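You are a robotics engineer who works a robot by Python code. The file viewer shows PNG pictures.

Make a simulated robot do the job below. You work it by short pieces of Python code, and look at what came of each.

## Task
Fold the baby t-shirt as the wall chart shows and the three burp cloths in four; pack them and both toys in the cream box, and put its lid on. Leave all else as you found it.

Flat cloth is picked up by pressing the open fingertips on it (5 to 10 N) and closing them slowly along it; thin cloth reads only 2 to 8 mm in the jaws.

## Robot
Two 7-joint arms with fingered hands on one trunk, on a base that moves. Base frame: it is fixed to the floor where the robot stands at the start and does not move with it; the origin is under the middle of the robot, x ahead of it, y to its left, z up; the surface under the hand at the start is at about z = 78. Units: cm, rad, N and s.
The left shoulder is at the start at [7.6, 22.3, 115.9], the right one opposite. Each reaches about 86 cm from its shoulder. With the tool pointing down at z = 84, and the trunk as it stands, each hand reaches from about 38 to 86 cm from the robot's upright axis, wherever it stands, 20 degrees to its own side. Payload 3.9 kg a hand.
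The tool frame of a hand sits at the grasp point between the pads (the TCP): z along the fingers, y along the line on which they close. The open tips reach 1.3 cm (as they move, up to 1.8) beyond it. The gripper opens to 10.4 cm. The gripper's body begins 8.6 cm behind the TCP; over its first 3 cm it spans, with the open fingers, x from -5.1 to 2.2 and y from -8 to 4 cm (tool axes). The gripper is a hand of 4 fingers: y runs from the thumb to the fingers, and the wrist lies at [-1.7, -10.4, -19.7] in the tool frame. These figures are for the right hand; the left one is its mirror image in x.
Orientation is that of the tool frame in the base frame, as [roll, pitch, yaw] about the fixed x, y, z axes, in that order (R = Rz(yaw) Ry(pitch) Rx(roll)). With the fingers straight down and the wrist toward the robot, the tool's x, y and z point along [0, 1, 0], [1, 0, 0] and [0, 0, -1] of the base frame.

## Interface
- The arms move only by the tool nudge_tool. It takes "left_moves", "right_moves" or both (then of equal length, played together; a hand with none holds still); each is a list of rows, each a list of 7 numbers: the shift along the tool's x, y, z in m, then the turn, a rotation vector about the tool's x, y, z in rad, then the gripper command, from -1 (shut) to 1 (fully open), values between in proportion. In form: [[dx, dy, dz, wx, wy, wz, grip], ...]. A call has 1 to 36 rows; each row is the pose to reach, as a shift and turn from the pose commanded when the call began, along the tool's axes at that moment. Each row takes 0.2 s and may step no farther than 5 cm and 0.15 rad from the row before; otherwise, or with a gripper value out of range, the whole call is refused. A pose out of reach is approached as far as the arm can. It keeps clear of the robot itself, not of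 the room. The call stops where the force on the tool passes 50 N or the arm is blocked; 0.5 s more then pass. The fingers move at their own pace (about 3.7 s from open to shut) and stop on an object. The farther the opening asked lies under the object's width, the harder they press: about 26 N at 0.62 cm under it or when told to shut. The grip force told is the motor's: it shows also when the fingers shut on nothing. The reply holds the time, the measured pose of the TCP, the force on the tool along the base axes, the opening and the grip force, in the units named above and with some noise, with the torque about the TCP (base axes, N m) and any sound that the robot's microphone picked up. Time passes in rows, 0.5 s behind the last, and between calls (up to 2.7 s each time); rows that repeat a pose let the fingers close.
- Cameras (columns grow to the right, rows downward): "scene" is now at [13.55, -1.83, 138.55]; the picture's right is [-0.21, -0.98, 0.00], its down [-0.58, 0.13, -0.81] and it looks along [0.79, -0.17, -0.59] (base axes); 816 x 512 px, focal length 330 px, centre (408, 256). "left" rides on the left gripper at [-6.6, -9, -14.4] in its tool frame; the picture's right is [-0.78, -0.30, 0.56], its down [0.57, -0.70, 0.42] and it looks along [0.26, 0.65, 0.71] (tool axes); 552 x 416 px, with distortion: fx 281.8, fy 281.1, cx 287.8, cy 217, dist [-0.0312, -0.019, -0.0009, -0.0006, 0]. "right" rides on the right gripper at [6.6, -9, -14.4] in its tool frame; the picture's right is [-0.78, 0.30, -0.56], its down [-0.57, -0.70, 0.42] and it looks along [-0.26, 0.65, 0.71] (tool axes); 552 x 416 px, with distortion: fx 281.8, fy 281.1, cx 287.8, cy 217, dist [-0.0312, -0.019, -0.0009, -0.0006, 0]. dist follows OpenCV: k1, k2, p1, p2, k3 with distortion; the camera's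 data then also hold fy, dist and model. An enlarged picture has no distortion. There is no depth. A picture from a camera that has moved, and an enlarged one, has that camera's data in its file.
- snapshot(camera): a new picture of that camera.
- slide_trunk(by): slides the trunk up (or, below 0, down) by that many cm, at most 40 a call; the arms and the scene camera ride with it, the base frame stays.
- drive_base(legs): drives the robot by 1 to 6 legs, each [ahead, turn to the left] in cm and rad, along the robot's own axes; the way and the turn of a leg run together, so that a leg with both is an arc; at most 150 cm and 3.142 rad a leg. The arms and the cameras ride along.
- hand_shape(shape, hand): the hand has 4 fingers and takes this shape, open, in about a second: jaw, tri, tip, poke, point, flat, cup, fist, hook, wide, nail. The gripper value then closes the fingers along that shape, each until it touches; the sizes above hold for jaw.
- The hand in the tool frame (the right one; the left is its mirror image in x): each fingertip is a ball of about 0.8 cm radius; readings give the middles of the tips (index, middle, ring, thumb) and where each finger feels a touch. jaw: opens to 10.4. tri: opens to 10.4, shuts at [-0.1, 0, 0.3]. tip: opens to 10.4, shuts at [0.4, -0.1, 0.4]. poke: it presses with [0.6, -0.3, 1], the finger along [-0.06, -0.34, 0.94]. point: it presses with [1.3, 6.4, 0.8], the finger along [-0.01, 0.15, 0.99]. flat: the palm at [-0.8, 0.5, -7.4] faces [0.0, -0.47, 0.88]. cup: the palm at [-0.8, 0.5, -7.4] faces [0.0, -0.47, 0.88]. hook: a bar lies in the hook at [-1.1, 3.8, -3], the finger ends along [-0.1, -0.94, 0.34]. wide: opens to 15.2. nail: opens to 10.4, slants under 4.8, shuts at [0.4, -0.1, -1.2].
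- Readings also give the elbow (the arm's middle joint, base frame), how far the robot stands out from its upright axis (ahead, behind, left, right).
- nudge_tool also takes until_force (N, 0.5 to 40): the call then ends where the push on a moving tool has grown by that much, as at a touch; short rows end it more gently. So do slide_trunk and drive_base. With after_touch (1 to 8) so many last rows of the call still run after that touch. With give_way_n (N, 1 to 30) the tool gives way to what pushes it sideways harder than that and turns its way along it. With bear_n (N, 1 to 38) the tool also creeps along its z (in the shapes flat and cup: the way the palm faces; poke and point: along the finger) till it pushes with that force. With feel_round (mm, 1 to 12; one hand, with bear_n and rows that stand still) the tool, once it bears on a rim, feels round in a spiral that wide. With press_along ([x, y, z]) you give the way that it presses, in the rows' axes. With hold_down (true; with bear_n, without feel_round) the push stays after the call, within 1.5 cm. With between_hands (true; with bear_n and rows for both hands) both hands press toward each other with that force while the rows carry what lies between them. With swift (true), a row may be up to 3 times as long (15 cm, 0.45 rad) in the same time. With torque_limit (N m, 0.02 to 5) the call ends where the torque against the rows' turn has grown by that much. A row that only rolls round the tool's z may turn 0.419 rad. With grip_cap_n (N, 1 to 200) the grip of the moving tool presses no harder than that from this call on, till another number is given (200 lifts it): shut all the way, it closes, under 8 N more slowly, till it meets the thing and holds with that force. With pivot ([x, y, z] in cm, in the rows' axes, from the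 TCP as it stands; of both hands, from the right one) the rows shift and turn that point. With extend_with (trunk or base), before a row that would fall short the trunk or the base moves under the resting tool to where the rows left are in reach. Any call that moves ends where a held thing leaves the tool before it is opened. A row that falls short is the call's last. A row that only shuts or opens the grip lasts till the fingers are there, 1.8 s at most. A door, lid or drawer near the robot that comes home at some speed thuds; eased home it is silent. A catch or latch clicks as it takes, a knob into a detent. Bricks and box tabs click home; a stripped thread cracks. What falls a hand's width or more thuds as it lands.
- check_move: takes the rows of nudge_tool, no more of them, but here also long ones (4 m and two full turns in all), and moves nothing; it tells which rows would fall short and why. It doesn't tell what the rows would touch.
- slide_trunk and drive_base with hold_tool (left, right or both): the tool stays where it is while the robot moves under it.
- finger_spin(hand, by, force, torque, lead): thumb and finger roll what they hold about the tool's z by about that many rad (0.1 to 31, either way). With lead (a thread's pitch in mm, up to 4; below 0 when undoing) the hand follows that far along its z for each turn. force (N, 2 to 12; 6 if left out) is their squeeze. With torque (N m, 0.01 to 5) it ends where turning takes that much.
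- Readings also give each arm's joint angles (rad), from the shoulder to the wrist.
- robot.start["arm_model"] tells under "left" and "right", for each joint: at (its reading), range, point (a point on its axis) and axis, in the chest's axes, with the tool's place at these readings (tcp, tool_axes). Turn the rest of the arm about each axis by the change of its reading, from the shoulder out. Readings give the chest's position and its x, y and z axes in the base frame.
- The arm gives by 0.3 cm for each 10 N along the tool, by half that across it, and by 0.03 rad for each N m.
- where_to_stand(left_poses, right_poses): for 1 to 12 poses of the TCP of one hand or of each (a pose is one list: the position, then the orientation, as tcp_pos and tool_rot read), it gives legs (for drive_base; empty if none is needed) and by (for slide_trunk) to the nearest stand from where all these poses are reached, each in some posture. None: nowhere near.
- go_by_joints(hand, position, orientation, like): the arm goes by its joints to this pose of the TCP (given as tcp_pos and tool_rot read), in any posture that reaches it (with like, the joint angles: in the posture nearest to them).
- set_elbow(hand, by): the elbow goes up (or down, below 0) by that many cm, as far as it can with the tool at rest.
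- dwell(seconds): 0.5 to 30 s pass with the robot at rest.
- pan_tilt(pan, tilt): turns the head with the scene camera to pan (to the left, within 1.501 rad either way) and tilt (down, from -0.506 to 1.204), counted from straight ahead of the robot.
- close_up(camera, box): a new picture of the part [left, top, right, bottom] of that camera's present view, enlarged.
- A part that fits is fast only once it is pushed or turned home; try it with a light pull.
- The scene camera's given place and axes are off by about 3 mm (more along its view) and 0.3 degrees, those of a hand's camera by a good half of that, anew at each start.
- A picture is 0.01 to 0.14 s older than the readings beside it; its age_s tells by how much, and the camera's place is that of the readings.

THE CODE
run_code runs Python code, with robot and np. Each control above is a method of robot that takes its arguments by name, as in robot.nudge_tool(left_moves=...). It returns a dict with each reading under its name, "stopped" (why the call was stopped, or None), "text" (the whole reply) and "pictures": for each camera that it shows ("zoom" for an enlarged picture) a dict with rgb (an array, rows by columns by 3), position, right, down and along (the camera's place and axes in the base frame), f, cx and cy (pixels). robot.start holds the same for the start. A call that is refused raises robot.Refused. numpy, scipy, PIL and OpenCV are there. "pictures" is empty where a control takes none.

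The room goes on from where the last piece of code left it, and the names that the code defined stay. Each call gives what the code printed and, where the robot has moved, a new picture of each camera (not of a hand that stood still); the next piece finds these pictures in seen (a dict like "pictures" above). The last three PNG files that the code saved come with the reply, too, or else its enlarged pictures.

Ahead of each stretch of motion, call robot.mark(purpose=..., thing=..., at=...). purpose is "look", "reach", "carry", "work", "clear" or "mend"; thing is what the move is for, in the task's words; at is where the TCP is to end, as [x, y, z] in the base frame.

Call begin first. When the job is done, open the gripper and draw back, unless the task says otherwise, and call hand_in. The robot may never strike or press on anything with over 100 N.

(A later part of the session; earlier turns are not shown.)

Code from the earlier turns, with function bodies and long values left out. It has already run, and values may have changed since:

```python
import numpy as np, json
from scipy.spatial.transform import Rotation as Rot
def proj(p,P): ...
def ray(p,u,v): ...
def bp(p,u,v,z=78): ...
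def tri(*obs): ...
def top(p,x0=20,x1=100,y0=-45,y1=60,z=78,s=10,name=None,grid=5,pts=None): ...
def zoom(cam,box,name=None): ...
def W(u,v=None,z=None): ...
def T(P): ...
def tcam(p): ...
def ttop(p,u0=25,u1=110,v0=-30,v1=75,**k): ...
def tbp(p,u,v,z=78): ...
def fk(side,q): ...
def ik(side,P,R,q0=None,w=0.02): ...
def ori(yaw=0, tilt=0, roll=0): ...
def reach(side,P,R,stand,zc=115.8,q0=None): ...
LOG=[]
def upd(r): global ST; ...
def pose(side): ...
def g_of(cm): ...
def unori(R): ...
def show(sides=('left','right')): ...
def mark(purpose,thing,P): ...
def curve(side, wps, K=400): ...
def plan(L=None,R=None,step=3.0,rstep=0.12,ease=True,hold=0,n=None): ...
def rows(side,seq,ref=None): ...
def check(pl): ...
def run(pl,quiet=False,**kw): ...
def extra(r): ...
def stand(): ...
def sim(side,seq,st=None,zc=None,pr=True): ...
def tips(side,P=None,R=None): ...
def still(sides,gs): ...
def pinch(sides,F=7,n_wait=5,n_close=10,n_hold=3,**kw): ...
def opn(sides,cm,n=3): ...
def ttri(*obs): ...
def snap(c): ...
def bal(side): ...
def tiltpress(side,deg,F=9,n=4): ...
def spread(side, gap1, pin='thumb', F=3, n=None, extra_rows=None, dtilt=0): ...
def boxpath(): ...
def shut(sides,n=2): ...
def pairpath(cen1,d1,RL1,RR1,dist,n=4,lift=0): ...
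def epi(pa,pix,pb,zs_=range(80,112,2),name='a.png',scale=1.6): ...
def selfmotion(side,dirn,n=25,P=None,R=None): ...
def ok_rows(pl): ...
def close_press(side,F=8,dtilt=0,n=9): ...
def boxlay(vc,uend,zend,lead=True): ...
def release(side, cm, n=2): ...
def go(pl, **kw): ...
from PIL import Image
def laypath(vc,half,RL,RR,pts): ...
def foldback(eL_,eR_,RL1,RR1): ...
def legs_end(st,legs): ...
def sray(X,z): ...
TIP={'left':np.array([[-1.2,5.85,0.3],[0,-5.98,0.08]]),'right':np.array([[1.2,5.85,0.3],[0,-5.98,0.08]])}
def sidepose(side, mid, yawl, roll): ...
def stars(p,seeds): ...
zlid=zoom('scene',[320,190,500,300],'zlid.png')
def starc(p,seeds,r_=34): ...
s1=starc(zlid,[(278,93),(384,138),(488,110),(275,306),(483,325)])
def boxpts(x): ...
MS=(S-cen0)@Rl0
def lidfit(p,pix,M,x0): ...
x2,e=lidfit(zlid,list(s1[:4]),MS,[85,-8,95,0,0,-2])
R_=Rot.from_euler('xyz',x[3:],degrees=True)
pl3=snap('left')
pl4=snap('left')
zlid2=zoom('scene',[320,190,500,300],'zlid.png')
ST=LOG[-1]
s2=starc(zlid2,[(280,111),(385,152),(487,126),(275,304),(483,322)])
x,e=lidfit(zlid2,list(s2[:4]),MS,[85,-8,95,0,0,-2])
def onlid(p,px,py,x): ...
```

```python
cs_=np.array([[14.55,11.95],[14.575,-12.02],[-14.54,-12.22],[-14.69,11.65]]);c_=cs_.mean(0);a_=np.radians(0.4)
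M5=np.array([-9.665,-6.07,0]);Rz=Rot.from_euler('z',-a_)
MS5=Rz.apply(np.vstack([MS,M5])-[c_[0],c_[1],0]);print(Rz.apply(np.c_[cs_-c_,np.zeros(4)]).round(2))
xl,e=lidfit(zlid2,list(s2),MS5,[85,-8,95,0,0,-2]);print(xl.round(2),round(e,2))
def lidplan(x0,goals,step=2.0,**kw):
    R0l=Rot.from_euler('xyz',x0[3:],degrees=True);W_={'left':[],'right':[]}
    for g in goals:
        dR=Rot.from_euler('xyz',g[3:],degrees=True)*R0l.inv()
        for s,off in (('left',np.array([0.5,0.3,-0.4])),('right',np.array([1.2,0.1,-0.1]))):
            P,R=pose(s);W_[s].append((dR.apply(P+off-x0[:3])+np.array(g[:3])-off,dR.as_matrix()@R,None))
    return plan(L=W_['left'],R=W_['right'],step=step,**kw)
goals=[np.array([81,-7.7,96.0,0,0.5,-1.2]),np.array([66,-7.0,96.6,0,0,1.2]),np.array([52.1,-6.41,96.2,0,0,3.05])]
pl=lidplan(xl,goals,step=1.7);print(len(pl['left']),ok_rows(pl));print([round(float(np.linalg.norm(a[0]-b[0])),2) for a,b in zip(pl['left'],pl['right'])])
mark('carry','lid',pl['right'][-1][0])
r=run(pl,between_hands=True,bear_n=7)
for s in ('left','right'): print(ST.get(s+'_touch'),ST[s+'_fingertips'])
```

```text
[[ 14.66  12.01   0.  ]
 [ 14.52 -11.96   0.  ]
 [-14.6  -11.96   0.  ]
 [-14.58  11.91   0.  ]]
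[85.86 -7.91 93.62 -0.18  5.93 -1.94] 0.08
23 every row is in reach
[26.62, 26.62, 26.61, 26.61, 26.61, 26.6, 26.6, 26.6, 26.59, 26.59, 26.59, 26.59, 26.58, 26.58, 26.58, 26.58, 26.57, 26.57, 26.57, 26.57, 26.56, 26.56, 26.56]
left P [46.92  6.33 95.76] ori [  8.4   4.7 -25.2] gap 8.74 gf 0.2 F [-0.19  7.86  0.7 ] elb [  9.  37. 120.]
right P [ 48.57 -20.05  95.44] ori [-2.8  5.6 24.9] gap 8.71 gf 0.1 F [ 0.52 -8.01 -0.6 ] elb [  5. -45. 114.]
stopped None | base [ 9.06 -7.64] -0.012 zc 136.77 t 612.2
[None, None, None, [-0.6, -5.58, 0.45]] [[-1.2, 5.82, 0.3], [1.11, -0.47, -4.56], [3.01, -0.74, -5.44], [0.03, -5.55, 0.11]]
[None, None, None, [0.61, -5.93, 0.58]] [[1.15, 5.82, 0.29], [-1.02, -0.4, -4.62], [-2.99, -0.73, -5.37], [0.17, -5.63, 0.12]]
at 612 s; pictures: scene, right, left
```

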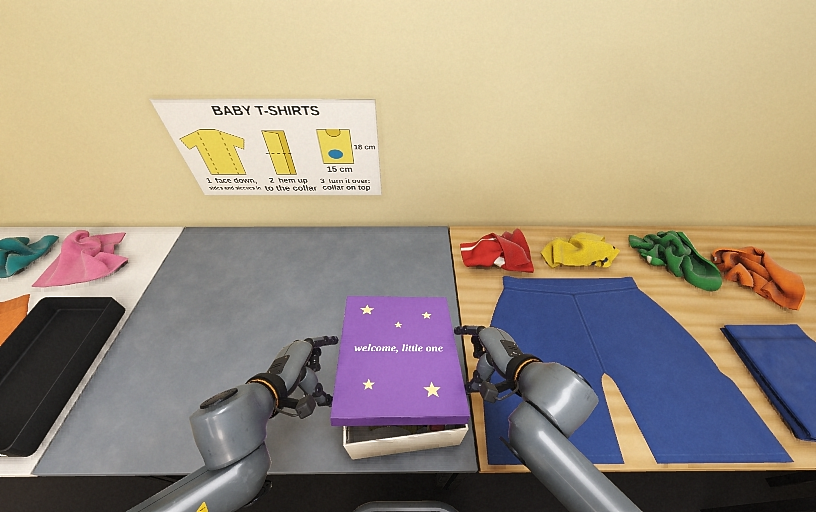

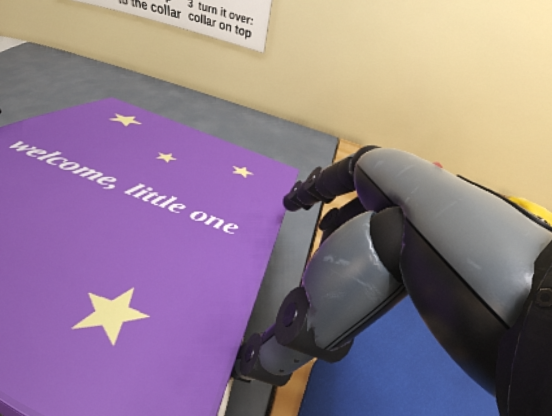

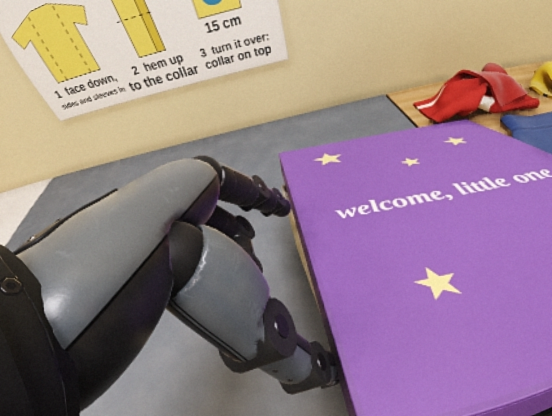

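```python
zlid=zoom('scene',[295,280,515,470],'zlid.png');zn=zoom('scene',[320,400,480,475],'zn.png');zl=zoom('left',[240,130,400,416],'zl.png');zr=zoom('right',[160,140,330,416],'zr.png')
```

```text
at 616 s; pictures: zn.png, zl.png, zr.png
```

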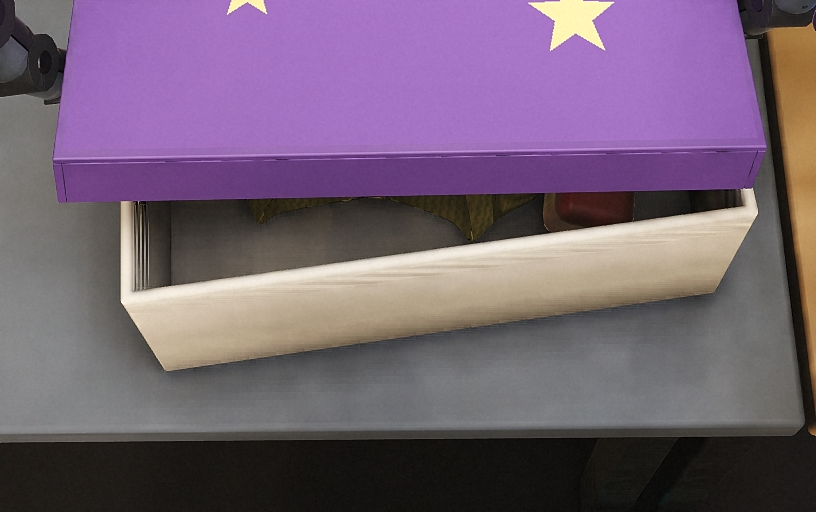

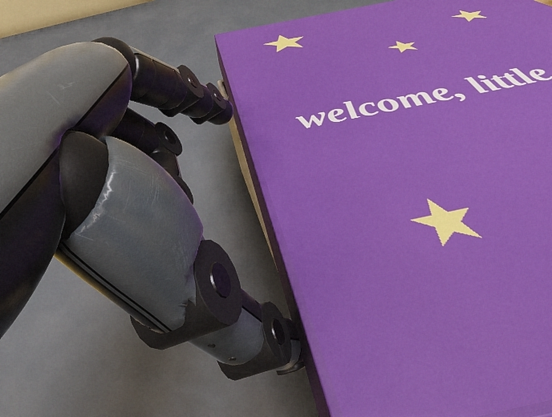

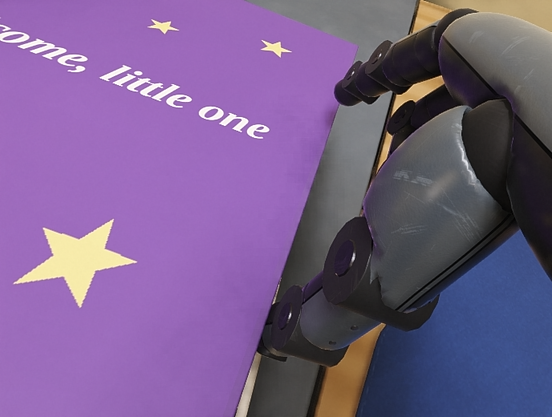

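```python
Image.fromarray(zlid['rgb']).save('zlid.png')
def px_of(z_,x,y):
    ps_=snap('scene');return proj(tcam(z_),tbp(ps_,x,y,90))
ps=snap('scene')
seeds=[proj(tcam(zlid),tbp(ps,x,y,90)) for x,y in [(367,310),(398,324),(426,315),(368,384),(432,390)]]
s3=starc(zlid,seeds);xl,e=lidfit(zlid,list(s3),MS5,[52,-6,95,0,8,3]);print('lid',xl.round(2),round(e,2))
bL,bR=tbp(zn,166,371,78.1),tbp(zn,713,293,78.1);print(bL.round(2),bR.round(2),np.linalg.norm(bL-bR),np.degrees(np.arctan2(bR[0]-bL[0],bL[1]-bR[1])))
print(tbp(zn,121,303,90.67).round(2),tbp(zn,758,213,90.67).round(2))
R_=Rot.from_euler('xyz',xl[3:],degrees=True);Ll,Wl=29.17,23.92
Mc=np.array([[Ll/2,Wl/2,0],[Ll/2,-Wl/2,0],[-Ll/2,-Wl/2,0],[-Ll/2,Wl/2,0]])
print('lid bottom corners',(R_.apply(Mc+[0,0,-2.87])+xl[:3]).round(2))
yb=np.arctan2(bR[0]-bL[0],bL[1]-bR[1]);eu=np.array([np.cos(yb),np.sin(yb),0]);print('box far corners',(bL+28.05*eu).round(2),(bR+28.05*eu).round(2))
print(tips('left')[[0,3]].round(2),tips('right')[[0,3]].round(2))
for s,off in (('left',np.array([0.5,0.3,-0.4])),('right',np.array([1.2,0.1,-0.1]))): print(s,R_.inv().apply(tips(s)[[0,3]]+off-xl[:3]).round(2))
```

```text
lid [52.57 -6.58 94.41  4.21 11.3   2.25] 0.05
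[35.38  3.31 78.1 ] [ 37.91 -19.35  78.1 ] 22.8008004245465 6.370716931893999
[35.31  3.3  90.67] [ 37.91 -19.5   90.67]
lid bottom corners [[ 65.99   6.1   89.61]
 [ 66.59 -17.76  87.89]
 [ 38.01 -18.88  93.6 ]
 [ 37.41   4.97  95.33]]
box far corners [63.26  6.42 78.1 ] [ 65.79 -16.24  78.1 ]
[[52.82  5.97 96.48]
 [41.46  5.5  95.19]] [[ 54.39 -19.17  96.23]
 [ 42.98 -19.57  94.85]]
left [[ 0.91 12.92  0.93]
 [-9.99 12.64 -2.54]]
right [[  2.14 -12.4    3.09]
 [ -8.78 -12.62  -0.48]]
at 618 s; pictures: zlid.png
```

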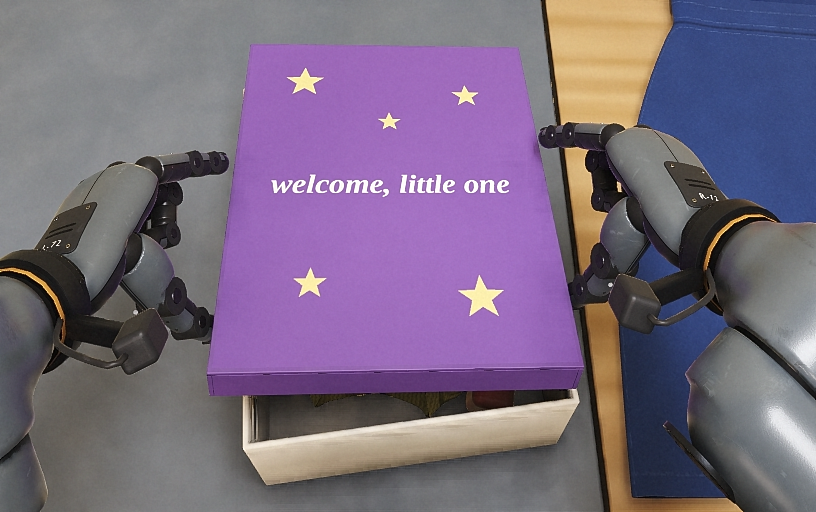

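```python
OFF={'left':np.array([0.5,0.3,-0.4]),'right':np.array([1.2,0.1,-0.1])}
def boxframe(bL,bR):
    yb=np.arctan2(bR[0]-bL[0],bL[1]-bR[1]);return (bL+bR)/2*[1,1,0],np.array([np.cos(yb),np.sin(yb),0]),np.array([-np.sin(yb),np.cos(yb),0]),np.degrees(yb)
def thumbplan(x0,goals,step=0.5):
    R0l=Rot.from_euler('xyz',x0[3:],degrees=True);W_={}
    for s in ('left','right'):
        P,R=pose(s);th=np.array(ST[s+'_fingertips'][3]);m=R0l.inv().apply(P+R@th+OFF[s]-x0[:3]);W_[s]=[]
        for g in goals:
            X=Rot.from_euler('xyz',g[3:],degrees=True).apply(m)+g[:3]-OFF[s];Rn=Rot.from_euler('z',g[5]-x0[5],degrees=True).as_matrix()@R
            W_[s].append((X-Rn@th,Rn,None));print(s,(X-Rn@th-P).round(2))
    return plan(L=W_['left'],R=W_['right'],step=step,rstep=0.02)
o0,eu,ev,yb=boxframe(bL,bR)
g=np.r_[o0+14.85*eu+0.05*ev+[0,0,93.25],2.0,10.5,yb];print(g.round(2))
pl=thumbplan(xl,[g],step=0.4);print(len(pl['left']),ok_rows(pl))
mark('mend','lid',pl['right'][-1][0])
r=run(pl,between_hands=True,bear_n=7)
for s in ('left','right'): print(ST.get(s+'_touch'))
zlid=zoom('scene',[295,280,515,470],'zlid.png');zn=zoom('scene',[320,400,480,475],'zn.png')
```

```text
[51.4  -6.32 93.25  2.   10.5   6.37]
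left [-2.19 -0.23 -1.79]
right [-0.12  0.06 -0.81]
10 every row is in reach
left P [44.68  6.16 94.02] ori [ 12.4   4.7 -25.3] gap 8.74 gf 0.2 F [0.08 6.08 0.3 ] elb [  6.  35. 119.]
right P [ 48.44 -20.1   94.6 ] ori [ 1.5  5.4 25.2] gap 8.68 gf 0.1 F [ 0.19 -7.15 -0.1 ] elb [  6. -47. 115.]
stopped None | base [ 9.06 -7.64] -0.012 zc 136.77 t 623.0
[None, None, None, [-0.74, -5.61, 0.43]]
[None, None, None, [0.52, -6.08, 0.78]]
at 624 s; pictures: scene, right, left, zlid.png, zn.png
```

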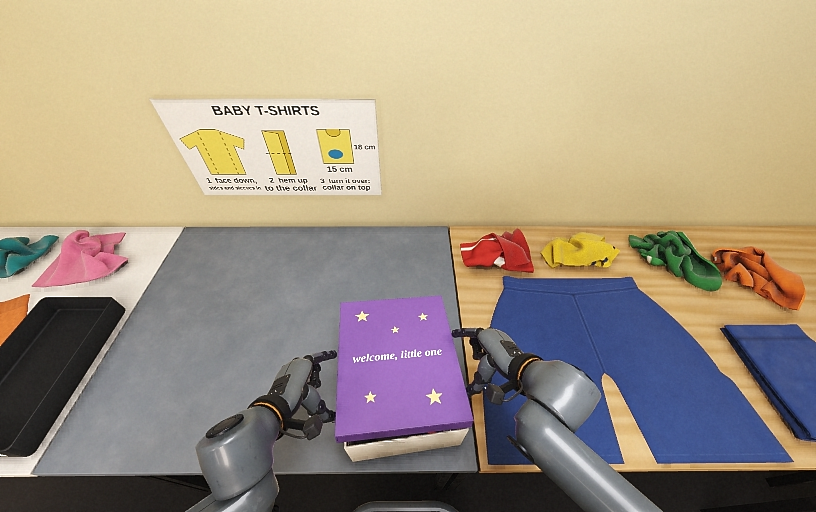

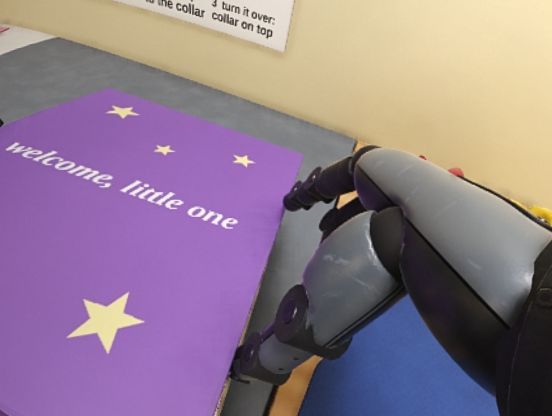

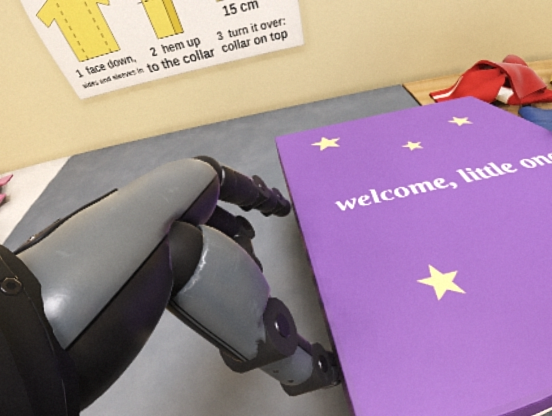

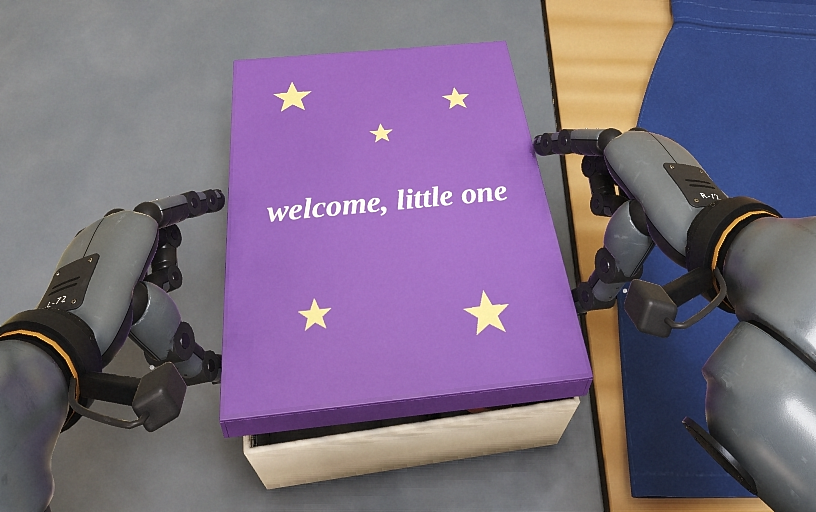

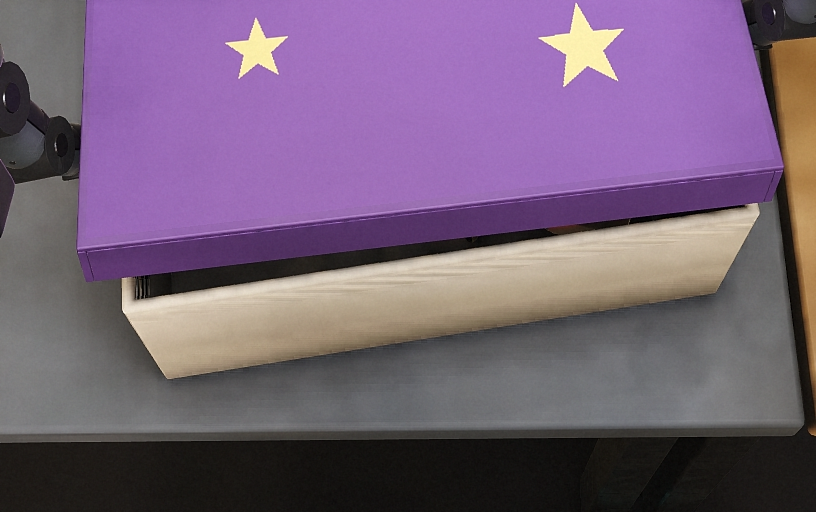

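```python
def fitlid(z_,seeds):
    x,e=lidfit(z_,list(starc(z_,seeds)),MS5,[51,-6,93,0,8,6]);print('lid',x.round(2),round(e,2));return x
def report(xl,bL,bR):
    o0,eu,ev,yb=boxframe(bL,bR);print('box',bL.round(2),bR.round(2),'W',np.linalg.norm(bL-bR).round(2),'yaw',round(yb,2))
    R_=Rot.from_euler('xyz',xl[3:],degrees=True);B=np.c_[eu,ev,[0,0,1]]
    print('skirt bottom corners in box frame FL FR NR NL\n',((R_.apply(Mc+[0,0,-2.87])+xl[:3]-o0)@B).round(2))
    for s in ('left','right'): print(s,R_.inv().apply(tips(s)[[0,3]]+OFF[s]-xl[:3]).round(2).tolist())
    return o0,eu,ev,yb
zlid=zoom('scene',[295,280,515,470],'zlid.png');zn=zoom('scene',[320,400,480,475],'zn.png')
xl=fitlid(zlid,[(292,97),(380,133),(455,98),(314,314),(486,313)])
bL,bR=tbp(zn,168,379,78.1),tbp(zn,715,293.5,78.1)
o0,eu,ev,yb=report(xl,bL,bR)
zl=zoom('left',[240,130,400,416],'zl.png');zr=zoom('right',[160,140,330,416],'zr.png')
```

```text
lid [51.23 -6.27 93.58  1.69 10.06  6.63] 0.07
box [35.1  3.2 78.1] [ 37.89 -19.43  78.1 ] W 22.8 yaw 7.03
skirt bottom corners in box frame FL FR NR NL
 [[ 28.85  11.97  88.56]
 [ 28.56 -11.93  87.86]
 [ -0.16 -11.73  92.96]
 [  0.13  12.17  93.65]]
left [[1.18, 12.74, 0.6], [-9.75, 12.6, -2.58]]
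right [[2.35, -12.75, 2.52], [-8.65, -12.78, -0.8]]
at 628 s; pictures: zn.png, zl.png, zr.png
```

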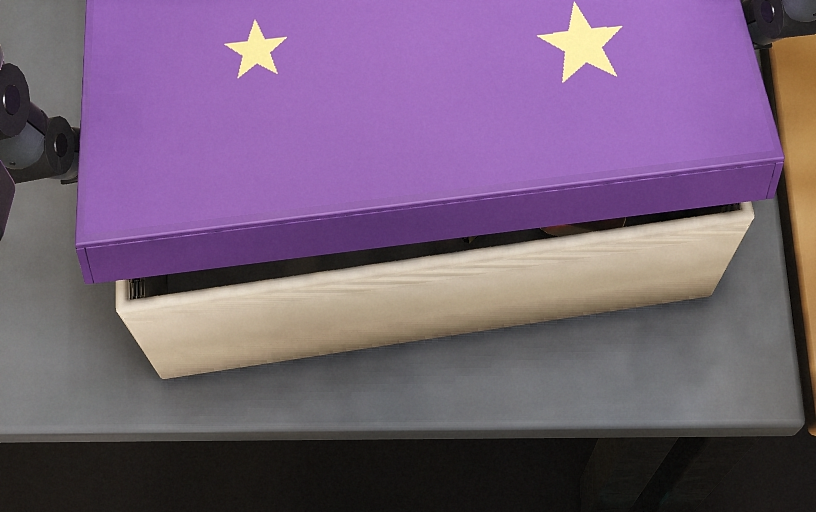

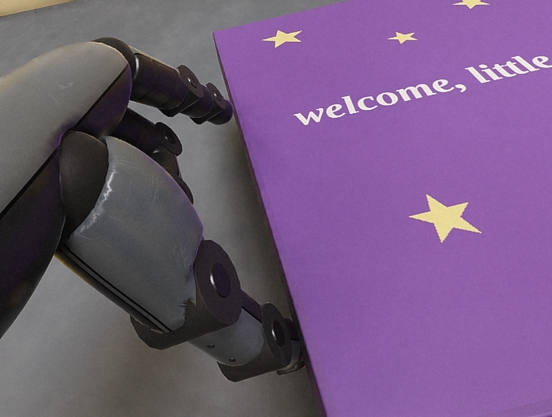

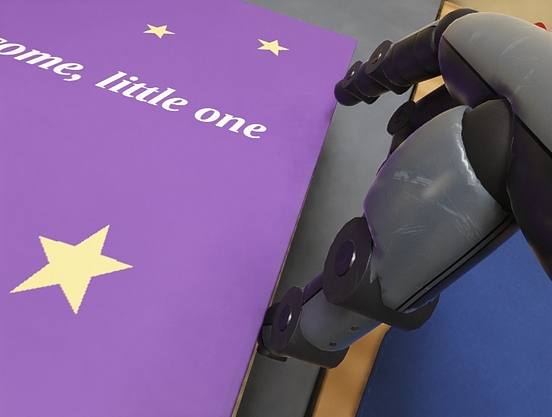

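```python
zlid=zoom('scene',[295,280,515,470],'zlid.png');zn2=zoom('scene',[320,400,480,475])
print(np.abs(zn2['rgb'].astype(float)-zn['rgb']).mean())
xl=fitlid(zlid,[(292,97),(380,133),(455,98),(314,314),(486,313)])
bL,bR=tbp(zn,163,379,78.1),tbp(zn,711,296,78.1)
o0,eu,ev,yb=report(xl,bL,bR)
goals=[np.r_[o0+s*eu+[0,0,z],ro,p,yb] for s,z,p,ro in [(14.35,92.5,7,0.9),(14.15,91.95,4.6,0.4),(14.05,91.15,1.0,0)]]
pl=thumbplan(xl,goals,step=0.3);print(len(pl['left']),ok_rows(pl))
mark('carry','lid',pl['right'][-1][0])
r=run(pl,between_hands=True,bear_n=7);print([l for l in r['text'].split('\n') if 'sound' in l or 'click' in l or 'heard' in l])
for s in ('left','right'): print(ST.get(s+'_touch'))
zlid=zoom('scene',[295,280,515,470],'zlid.png');zn=zoom('scene',[320,400,480,475],'zn.png')
```

```text
3.7142198350694446
lid [51.34 -6.25 93.41  1.63 10.84  6.56] 0.06
box [35.1  3.4 78.1] [ 37.8  -19.25  78.1 ] W 22.81 yaw 6.8
skirt bottom corners in box frame FL FR NR NL
 [[ 2.888e+01  1.188e+01  8.818e+01]
 [ 2.866e+01 -1.203e+01  8.751e+01]
 [ 1.000e-02 -1.191e+01  9.300e+01]
 [ 2.300e-01  1.199e+01  9.367e+01]]
left [[1.01, 12.74, 0.78], [-9.88, 12.59, -2.55]]
right [[2.2, -12.74, 2.69], [-8.76, -12.79, -0.78]]
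left [-0.67 -0.02 -1.74]
left [-0.82 -0.06 -2.82]
left [-0.79 -0.08 -4.34]
right [-0.58  0.01 -1.34]
right [-0.76 -0.02 -2.14]
right [-0.83 -0.04 -3.41]
17 every row is in reach
left P [43.87  6.16 89.64] ori [ 12.8   4.6 -25.3] gap 8.93 gf 0.1 F [-1.15  7.51  0.4 ] elb [  4.  33. 117.]
right P [ 47.62 -20.17  91.3 ] ori [ 1.7  5.5 25.4] gap 8.68 gf 0.1 F [ 1.49 -7.06  0.1 ] elb [  6. -46. 114.]
stopped None | base [ 9.06 -7.64] -0.012 zc 136.77 t 634.8
[]
[None, None, None, [-0.54, -5.7, 0.44]]
[[1.31, 5.64, 0.96], None, None, [0.51, -6.13, 0.88]]
at 636 s; pictures: scene, right, left, zlid.png, zn.png
```

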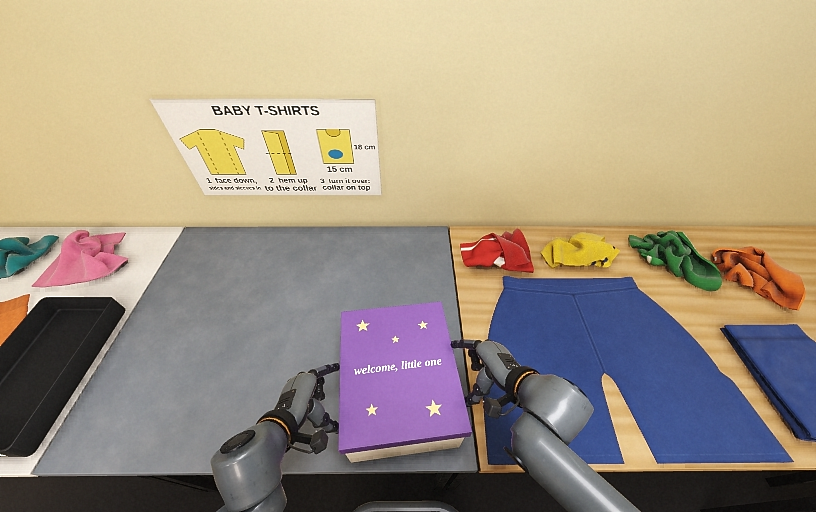

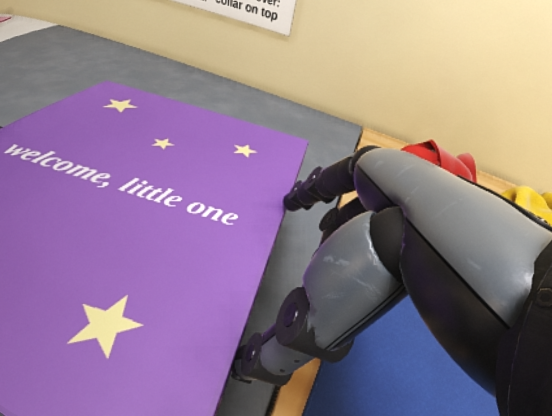

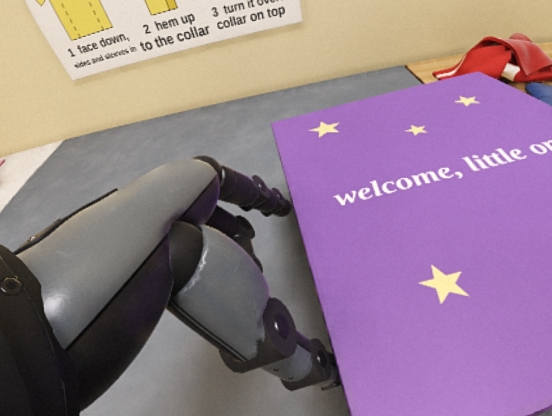

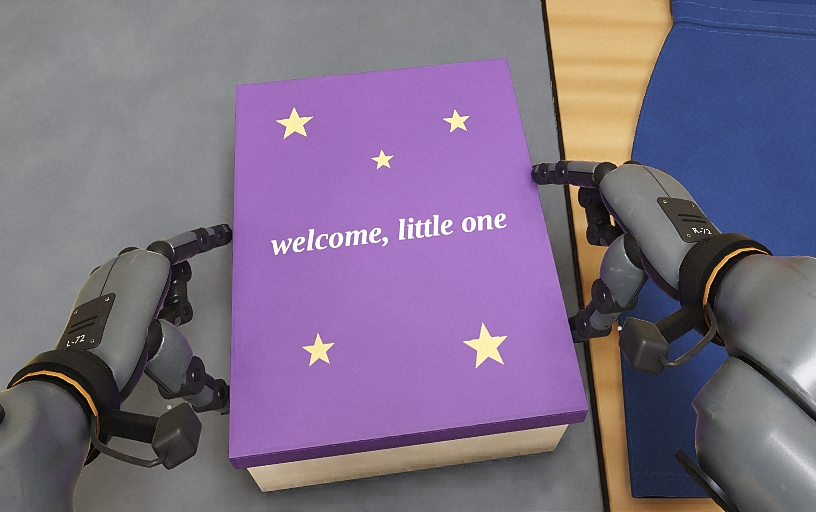

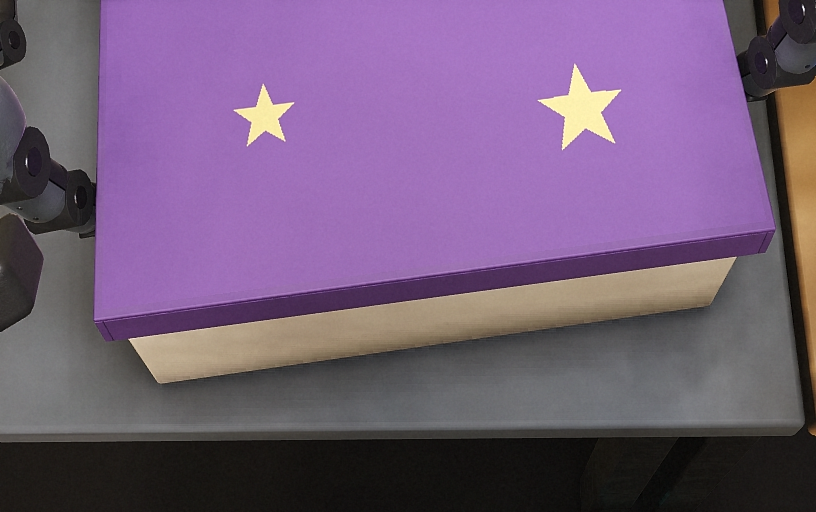

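```python
zlid=zoom('scene',[295,280,515,470],'zlid.png');zn=zoom('scene',[320,400,480,475],'zn.png')
xl=fitlid(zlid,[(294,123),(382,159),(456,121),(318,349),(485,346)])
bL,bR=tbp(zn,159,384,78.1),tbp(zn,709,306,78.1)
o0,eu,ev,yb=report(xl,bL,bR)
print(r['text'][:200])
```

```text
lid [50.2  -6.3  91.41 -0.57  2.93  6.36] 0.26
box [34.93  3.55 78.1 ] [ 37.43 -19.13  78.1 ] W 22.82 yaw 6.29
skirt bottom corners in box frame FL FR NR NL
 [[ 28.5   11.89  87.68]
 [ 28.54 -12.02  87.92]
 [ -0.59 -12.06  89.41]
 [ -0.64  11.86  89.17]]
left [[1.58, 12.78, -1.26], [-9.6, 12.71, -3.16]]
right [[2.92, -12.85, 0.6], [-8.4, -12.98, -1.43]]
clock: 634.8
left_tcp_pos: [44.3, -0.55, 89.64]
left_tool_rot: [3.053, 0.44, 1.604]
left_wrist_force: [0.0, 7.6, 0.4]
left_moment: [0.1, 0.02, -0.4]
left_finger_gap: 8.93
left_gripper_force: 0.1
left_
at 638 s; pictures: zlid.png, zn.png
```

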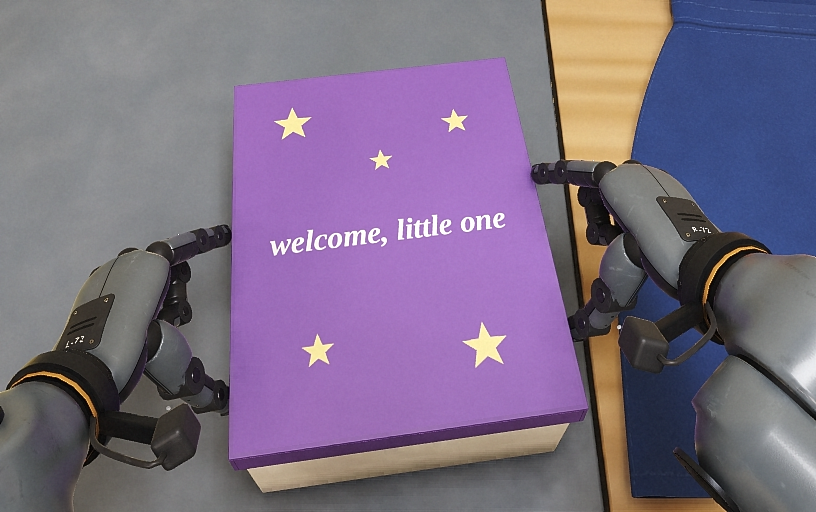

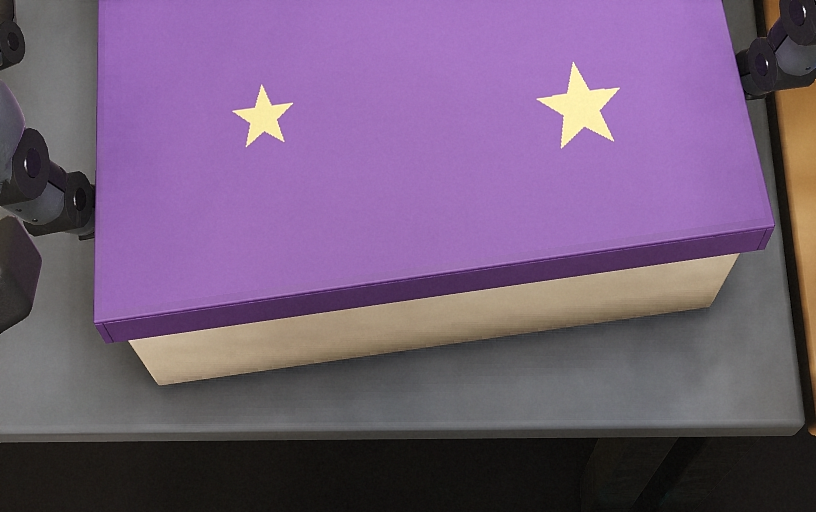

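```python
PL,RLc=pose('left');PR,RRc=pose('right')
for s in ('left','right'): TIP[s]=np.array([[1.2*(1 if s=='right' else -1),5.82,0.3],[0,-5.9,0.1]])
cen=o0+14.03*eu
PLt,RLt,_=sidepose('left',cen+10.4*ev+[0,0,93.3]-OFF['left'],yb,-6)
PRt,RRt,_=sidepose('right',cen-10.4*ev+[0,0,93.3]-OFF['right'],yb,6)
Lw=[(PL+1.5*ev+[0,0,0.2],RLc,None),(PL+1.8*ev+2*eu+[0,0,4.6],ori(12,2,-15),None),(PLt+[0,0,1.2],RLt,None),(PLt,RLt,None)]
Rw=[(PR-1.5*ev+[0,0,0.4],RRc,None),(PR-1.6*ev+1.5*eu+[0,0,3.2],ori(1,2,15),None),(PRt+[0,0,1.2],RRt,None),(PRt,RRt,None)]
pl=plan(L=Lw,R=Rw,step=1.3,rstep=0.08);print(len(pl['left']),ok_rows(pl))
mark('reach','lid',PRt)
r=go(pl);print(r['text'][:120])
zlid=zoom('scene',[295,280,515,470],'zlid.png');zn=zoom('scene',[320,400,480,475],'zn.png')
```

```text
12 every row is in reach
left P [48.37  4.18 93.75] ori [12.9  0.2 -6.1] gap 9.07 gf 0.1 F [ 0.19 -0.58  0.3 ] elb [ 15.  32. 114.]
right P [ 50.13 -17.    93.54] ori [-0.1  0.4  6.2] gap 9.18 gf 0.1 F [-0.14  0.28  0.2 ] elb [ 12. -42. 110.]
stopped None | base [ 9.06 -7.64] -0.012 zc 136.82 t 643.5
clock: 643.5
left_tcp_pos: [48.45, -3.19, 93.75]
left_tool_rot: [3.138, 0.106, 1.643]
left_wrist_force: [0.1, -0.6, 0.3]
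at 645 s; pictures: scene, right, left, zlid.png, zn.png
```

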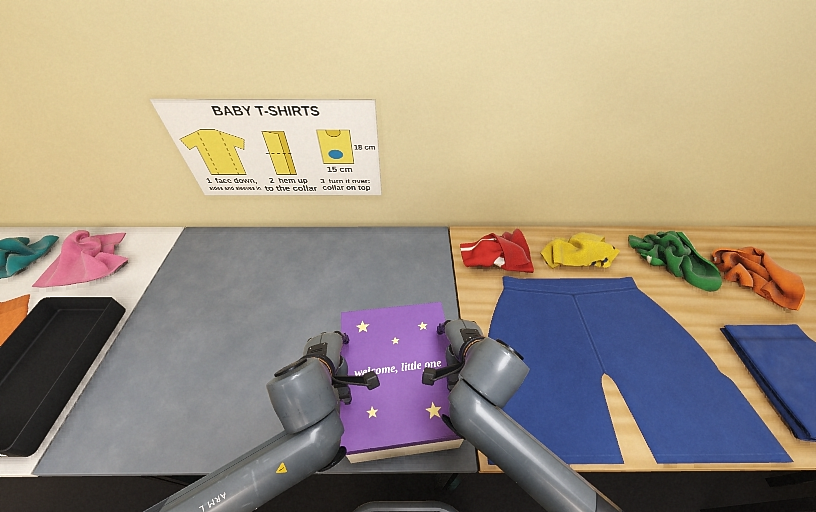

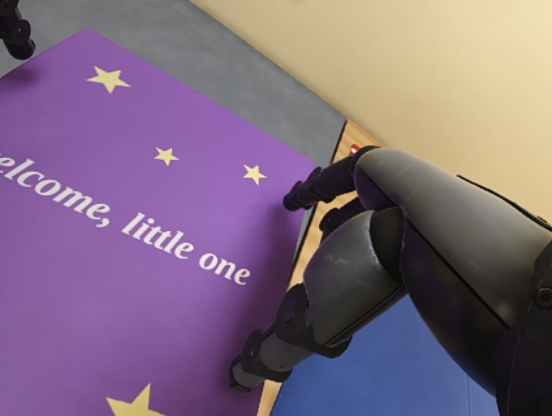

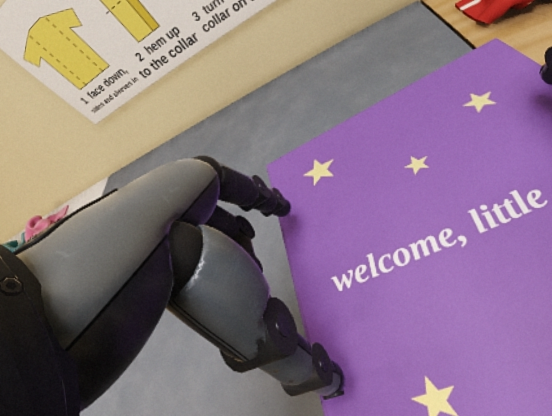

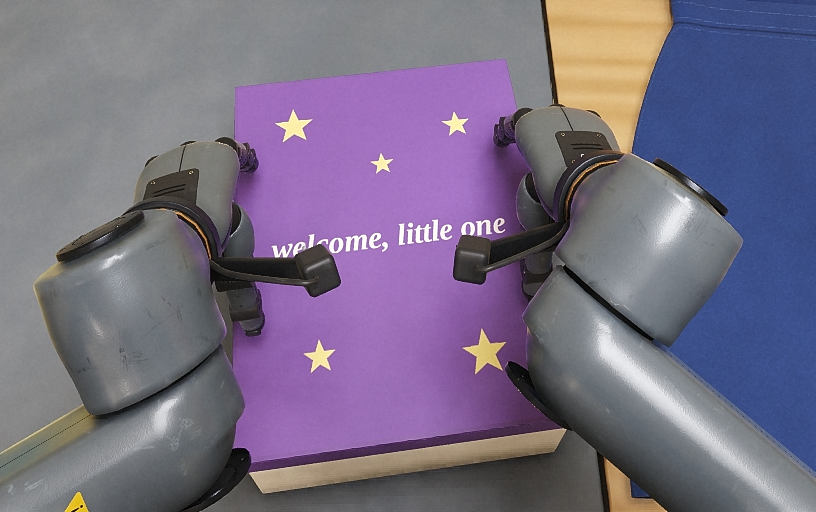

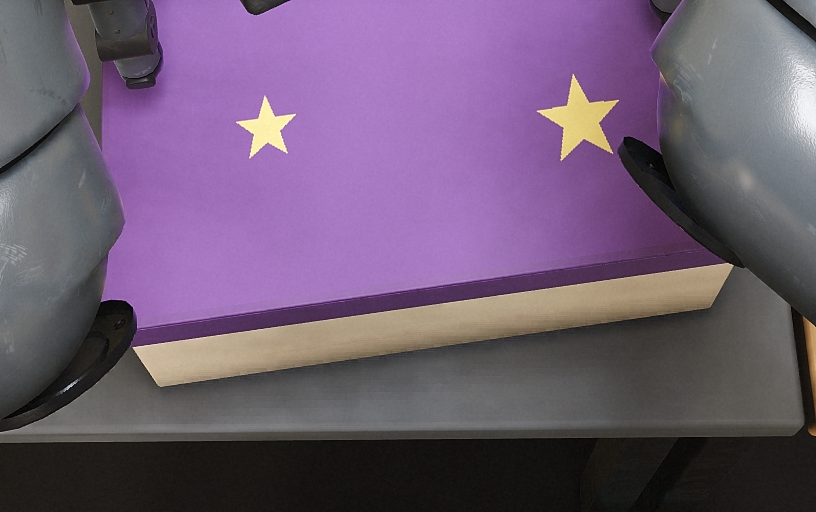

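```python
zlid=zoom('scene',[295,280,515,470])
xl=fitlid(zlid,[(294,126),(382,163),(455,123),(319,356),(485,351)])
PL,RLc=pose('left');PR,RRc=pose('right')
dz=93.3-(xl[2]+0.8)-0.3
mark('work','lid',PR-[0,0,dz])
r=run(plan(L=[(PL-[0,0,dz],RLc,None)],R=[(PR-[0,0,dz],RRc,None)],step=0.6,ease=False),until_force=5)
r=upd(robot.nudge_tool(**still(['left','right'],[1.0]*9),bear_n=14));show(['left','right']);bal('left');bal('right')
print([k for k in r if k not in LOG[-3]], r['text'][:200])
zlid=zoom('scene',[295,280,515,470],'zlid.png')
xl2=fitlid(zlid,[(294,126),(382,163),(455,123),(319,356),(485,351)])
```

```text
lid [50.17 -6.34 90.64 -0.82  0.37  6.2 ] 0.44
left P [48.4   4.21 92.26] ori [12.9  0.2 -6.1] gap 9.07 gf 0.0 F [-0.05 -0.31  0.4 ] elb [ 15.  32. 114.]
right P [ 50.16 -17.03  91.99] ori [-0.1  0.4  6.2] gap 9.18 gf 0.0 F [-0.03  0.2   0.2 ] elb [ 12. -42. 110.]
stopped None | base [ 9.06 -7.64] -0.012 zc 136.81 t 648.0
left P [48.35  3.94 91.23] ori [12.8  0.  -6.3] gap 8.9 gf 0.0 F [-1.96  2.23 12.9 ] elb [ 15.  31. 113.]
right P [ 50.19 -16.92  91.41] ori [0.  0.4 6.4] gap 8.96 gf 0.0 F [ 0.64 -2.23 13.  ] elb [ 12. -42. 110.]
stopped None | base [ 9.06 -7.64] -0.012 zc 136.84 t 650.5
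left Fz 12.9 centre of push in tool x,y [ 0.6 -3.3] {'left_touch': [[-1.15, 6.04, 0.8], None, None, [0.43, -6.41, 0.61]]} [[-1.17, 5.9, 0.23], [1.11, -0.47, -4.56], [3.01, -0.74, -5.44], [0.02, -5.91, 0.11]]
right Fz 13.0 centre of push in tool x,y [-0.2 -2.2] {'right_touch': [[1.05, 6.02, 0.9], None, None, [-0.22, -6.33, 0.68]]} [[1.15, 5.74, 0.23], [-1.02, -0.4, -4.62], [-2.99, -0.73, -5.37], [-0.07, -6.05, 0.0]]
['left_mean force', 'left_touch', 'right_mean force', 'right_touch', 'pictures'] clock: 650.5
left_tcp_pos: [48.39, -3.43, 91.23]
left_tool_rot: [3.141, 0.11, 1.642]
left_wrist_force: [-1.6, 2.5, 12.9]
left_mean force: [-0.35, 1.57, 10.65]
left_moment: [0.05, 0.43, 0.0]
left_finge
lid [50.07 -6.31 90.41 -0.8   0.35  6.04] 0.42
at 651 s; pictures: scene, right, left, zlid.png
```

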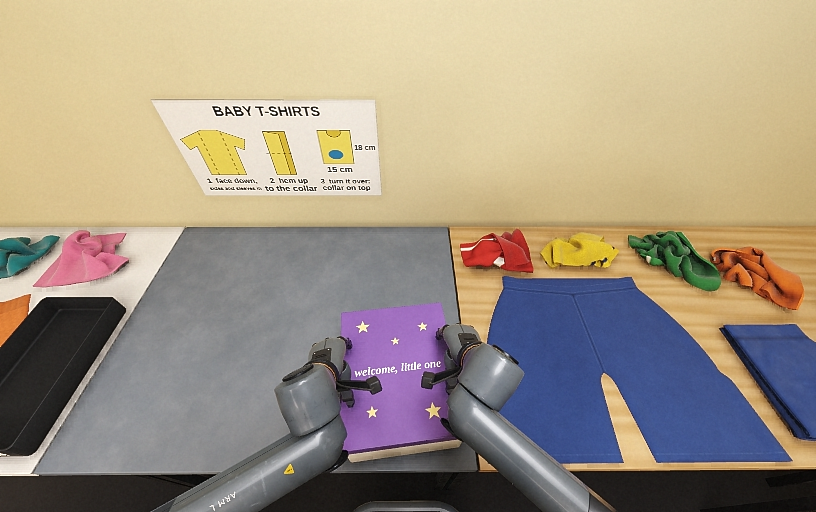

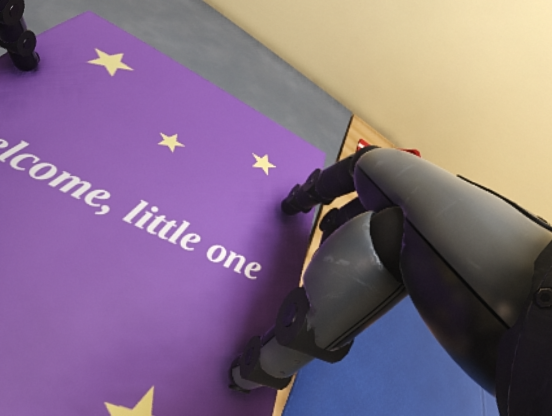

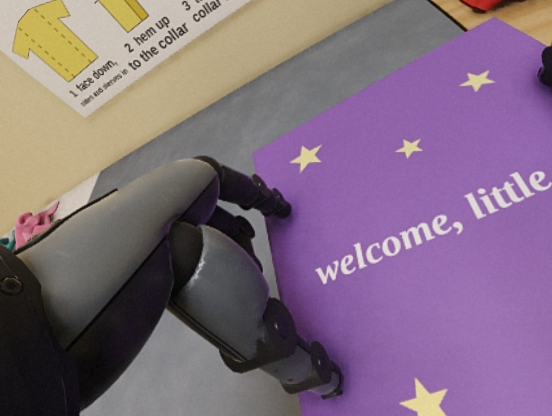

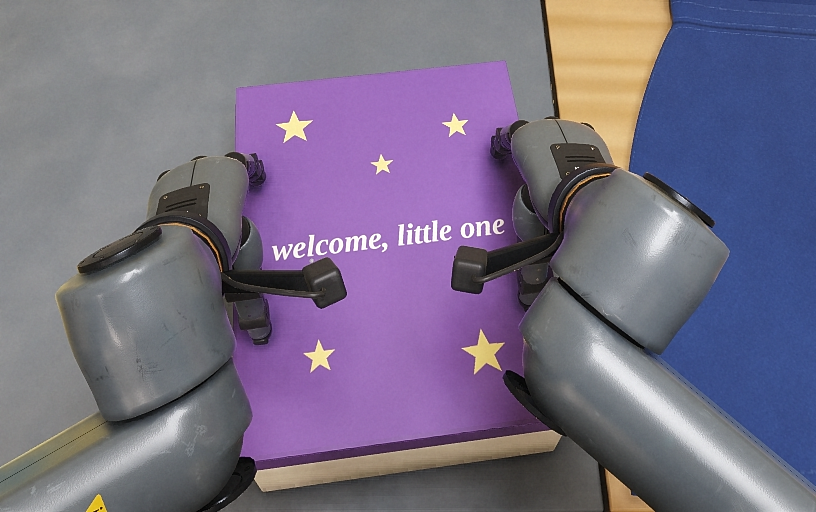

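```python
PL,RLc=pose('left');PR,RRc=pose('right')
Lw=[(PL+[0,0.3,3.5],RLc,None),([50,13,101],ori(8,8,-12),None),([50,24,105],ori(0,15,-15),None)]
Rw=[(PR+[0,-0.3,3.5],RRc,None),([51,-27,101],ori(0,8,12),None),([50,-38,105],ori(0,15,15),None)]
pl=plan(L=Lw,R=Rw,step=2.6);s=ok_rows(pl);print(s)
mark('clear','lid',[50,-38,105])
r=go(pl)
zlid=zoom('scene',[295,280,515,470],'zlid.png');zn=zoom('scene',[320,400,480,475],'zn.png')
xl=fitlid(zlid,[(294,126),(382,163),(455,123),(319,356),(485,351)])
```

```text
every row is in reach
left P [ 49.98  24.02 104.46] ori [  0.1  14.9 -14.6] gap 9.24 gf 0.0 F [ 0.08 -0.49  0.4 ] elb [  5.  41. 133.]
right P [ 49.88 -37.94 104.32] ori [-0.3 15.1 15. ] gap 9.63 gf 0.1 F [-0.34  0.25  0.  ] elb [  1. -53. 125.]
stopped None | base [ 9.06 -7.64] -0.012 zc 136.81 t 656.4
lid [49.92 -6.33 90.82 -0.58  0.71  6.1 ] 0.35
at 658 s; pictures: scene, right, left, zlid.png, zn.png
```

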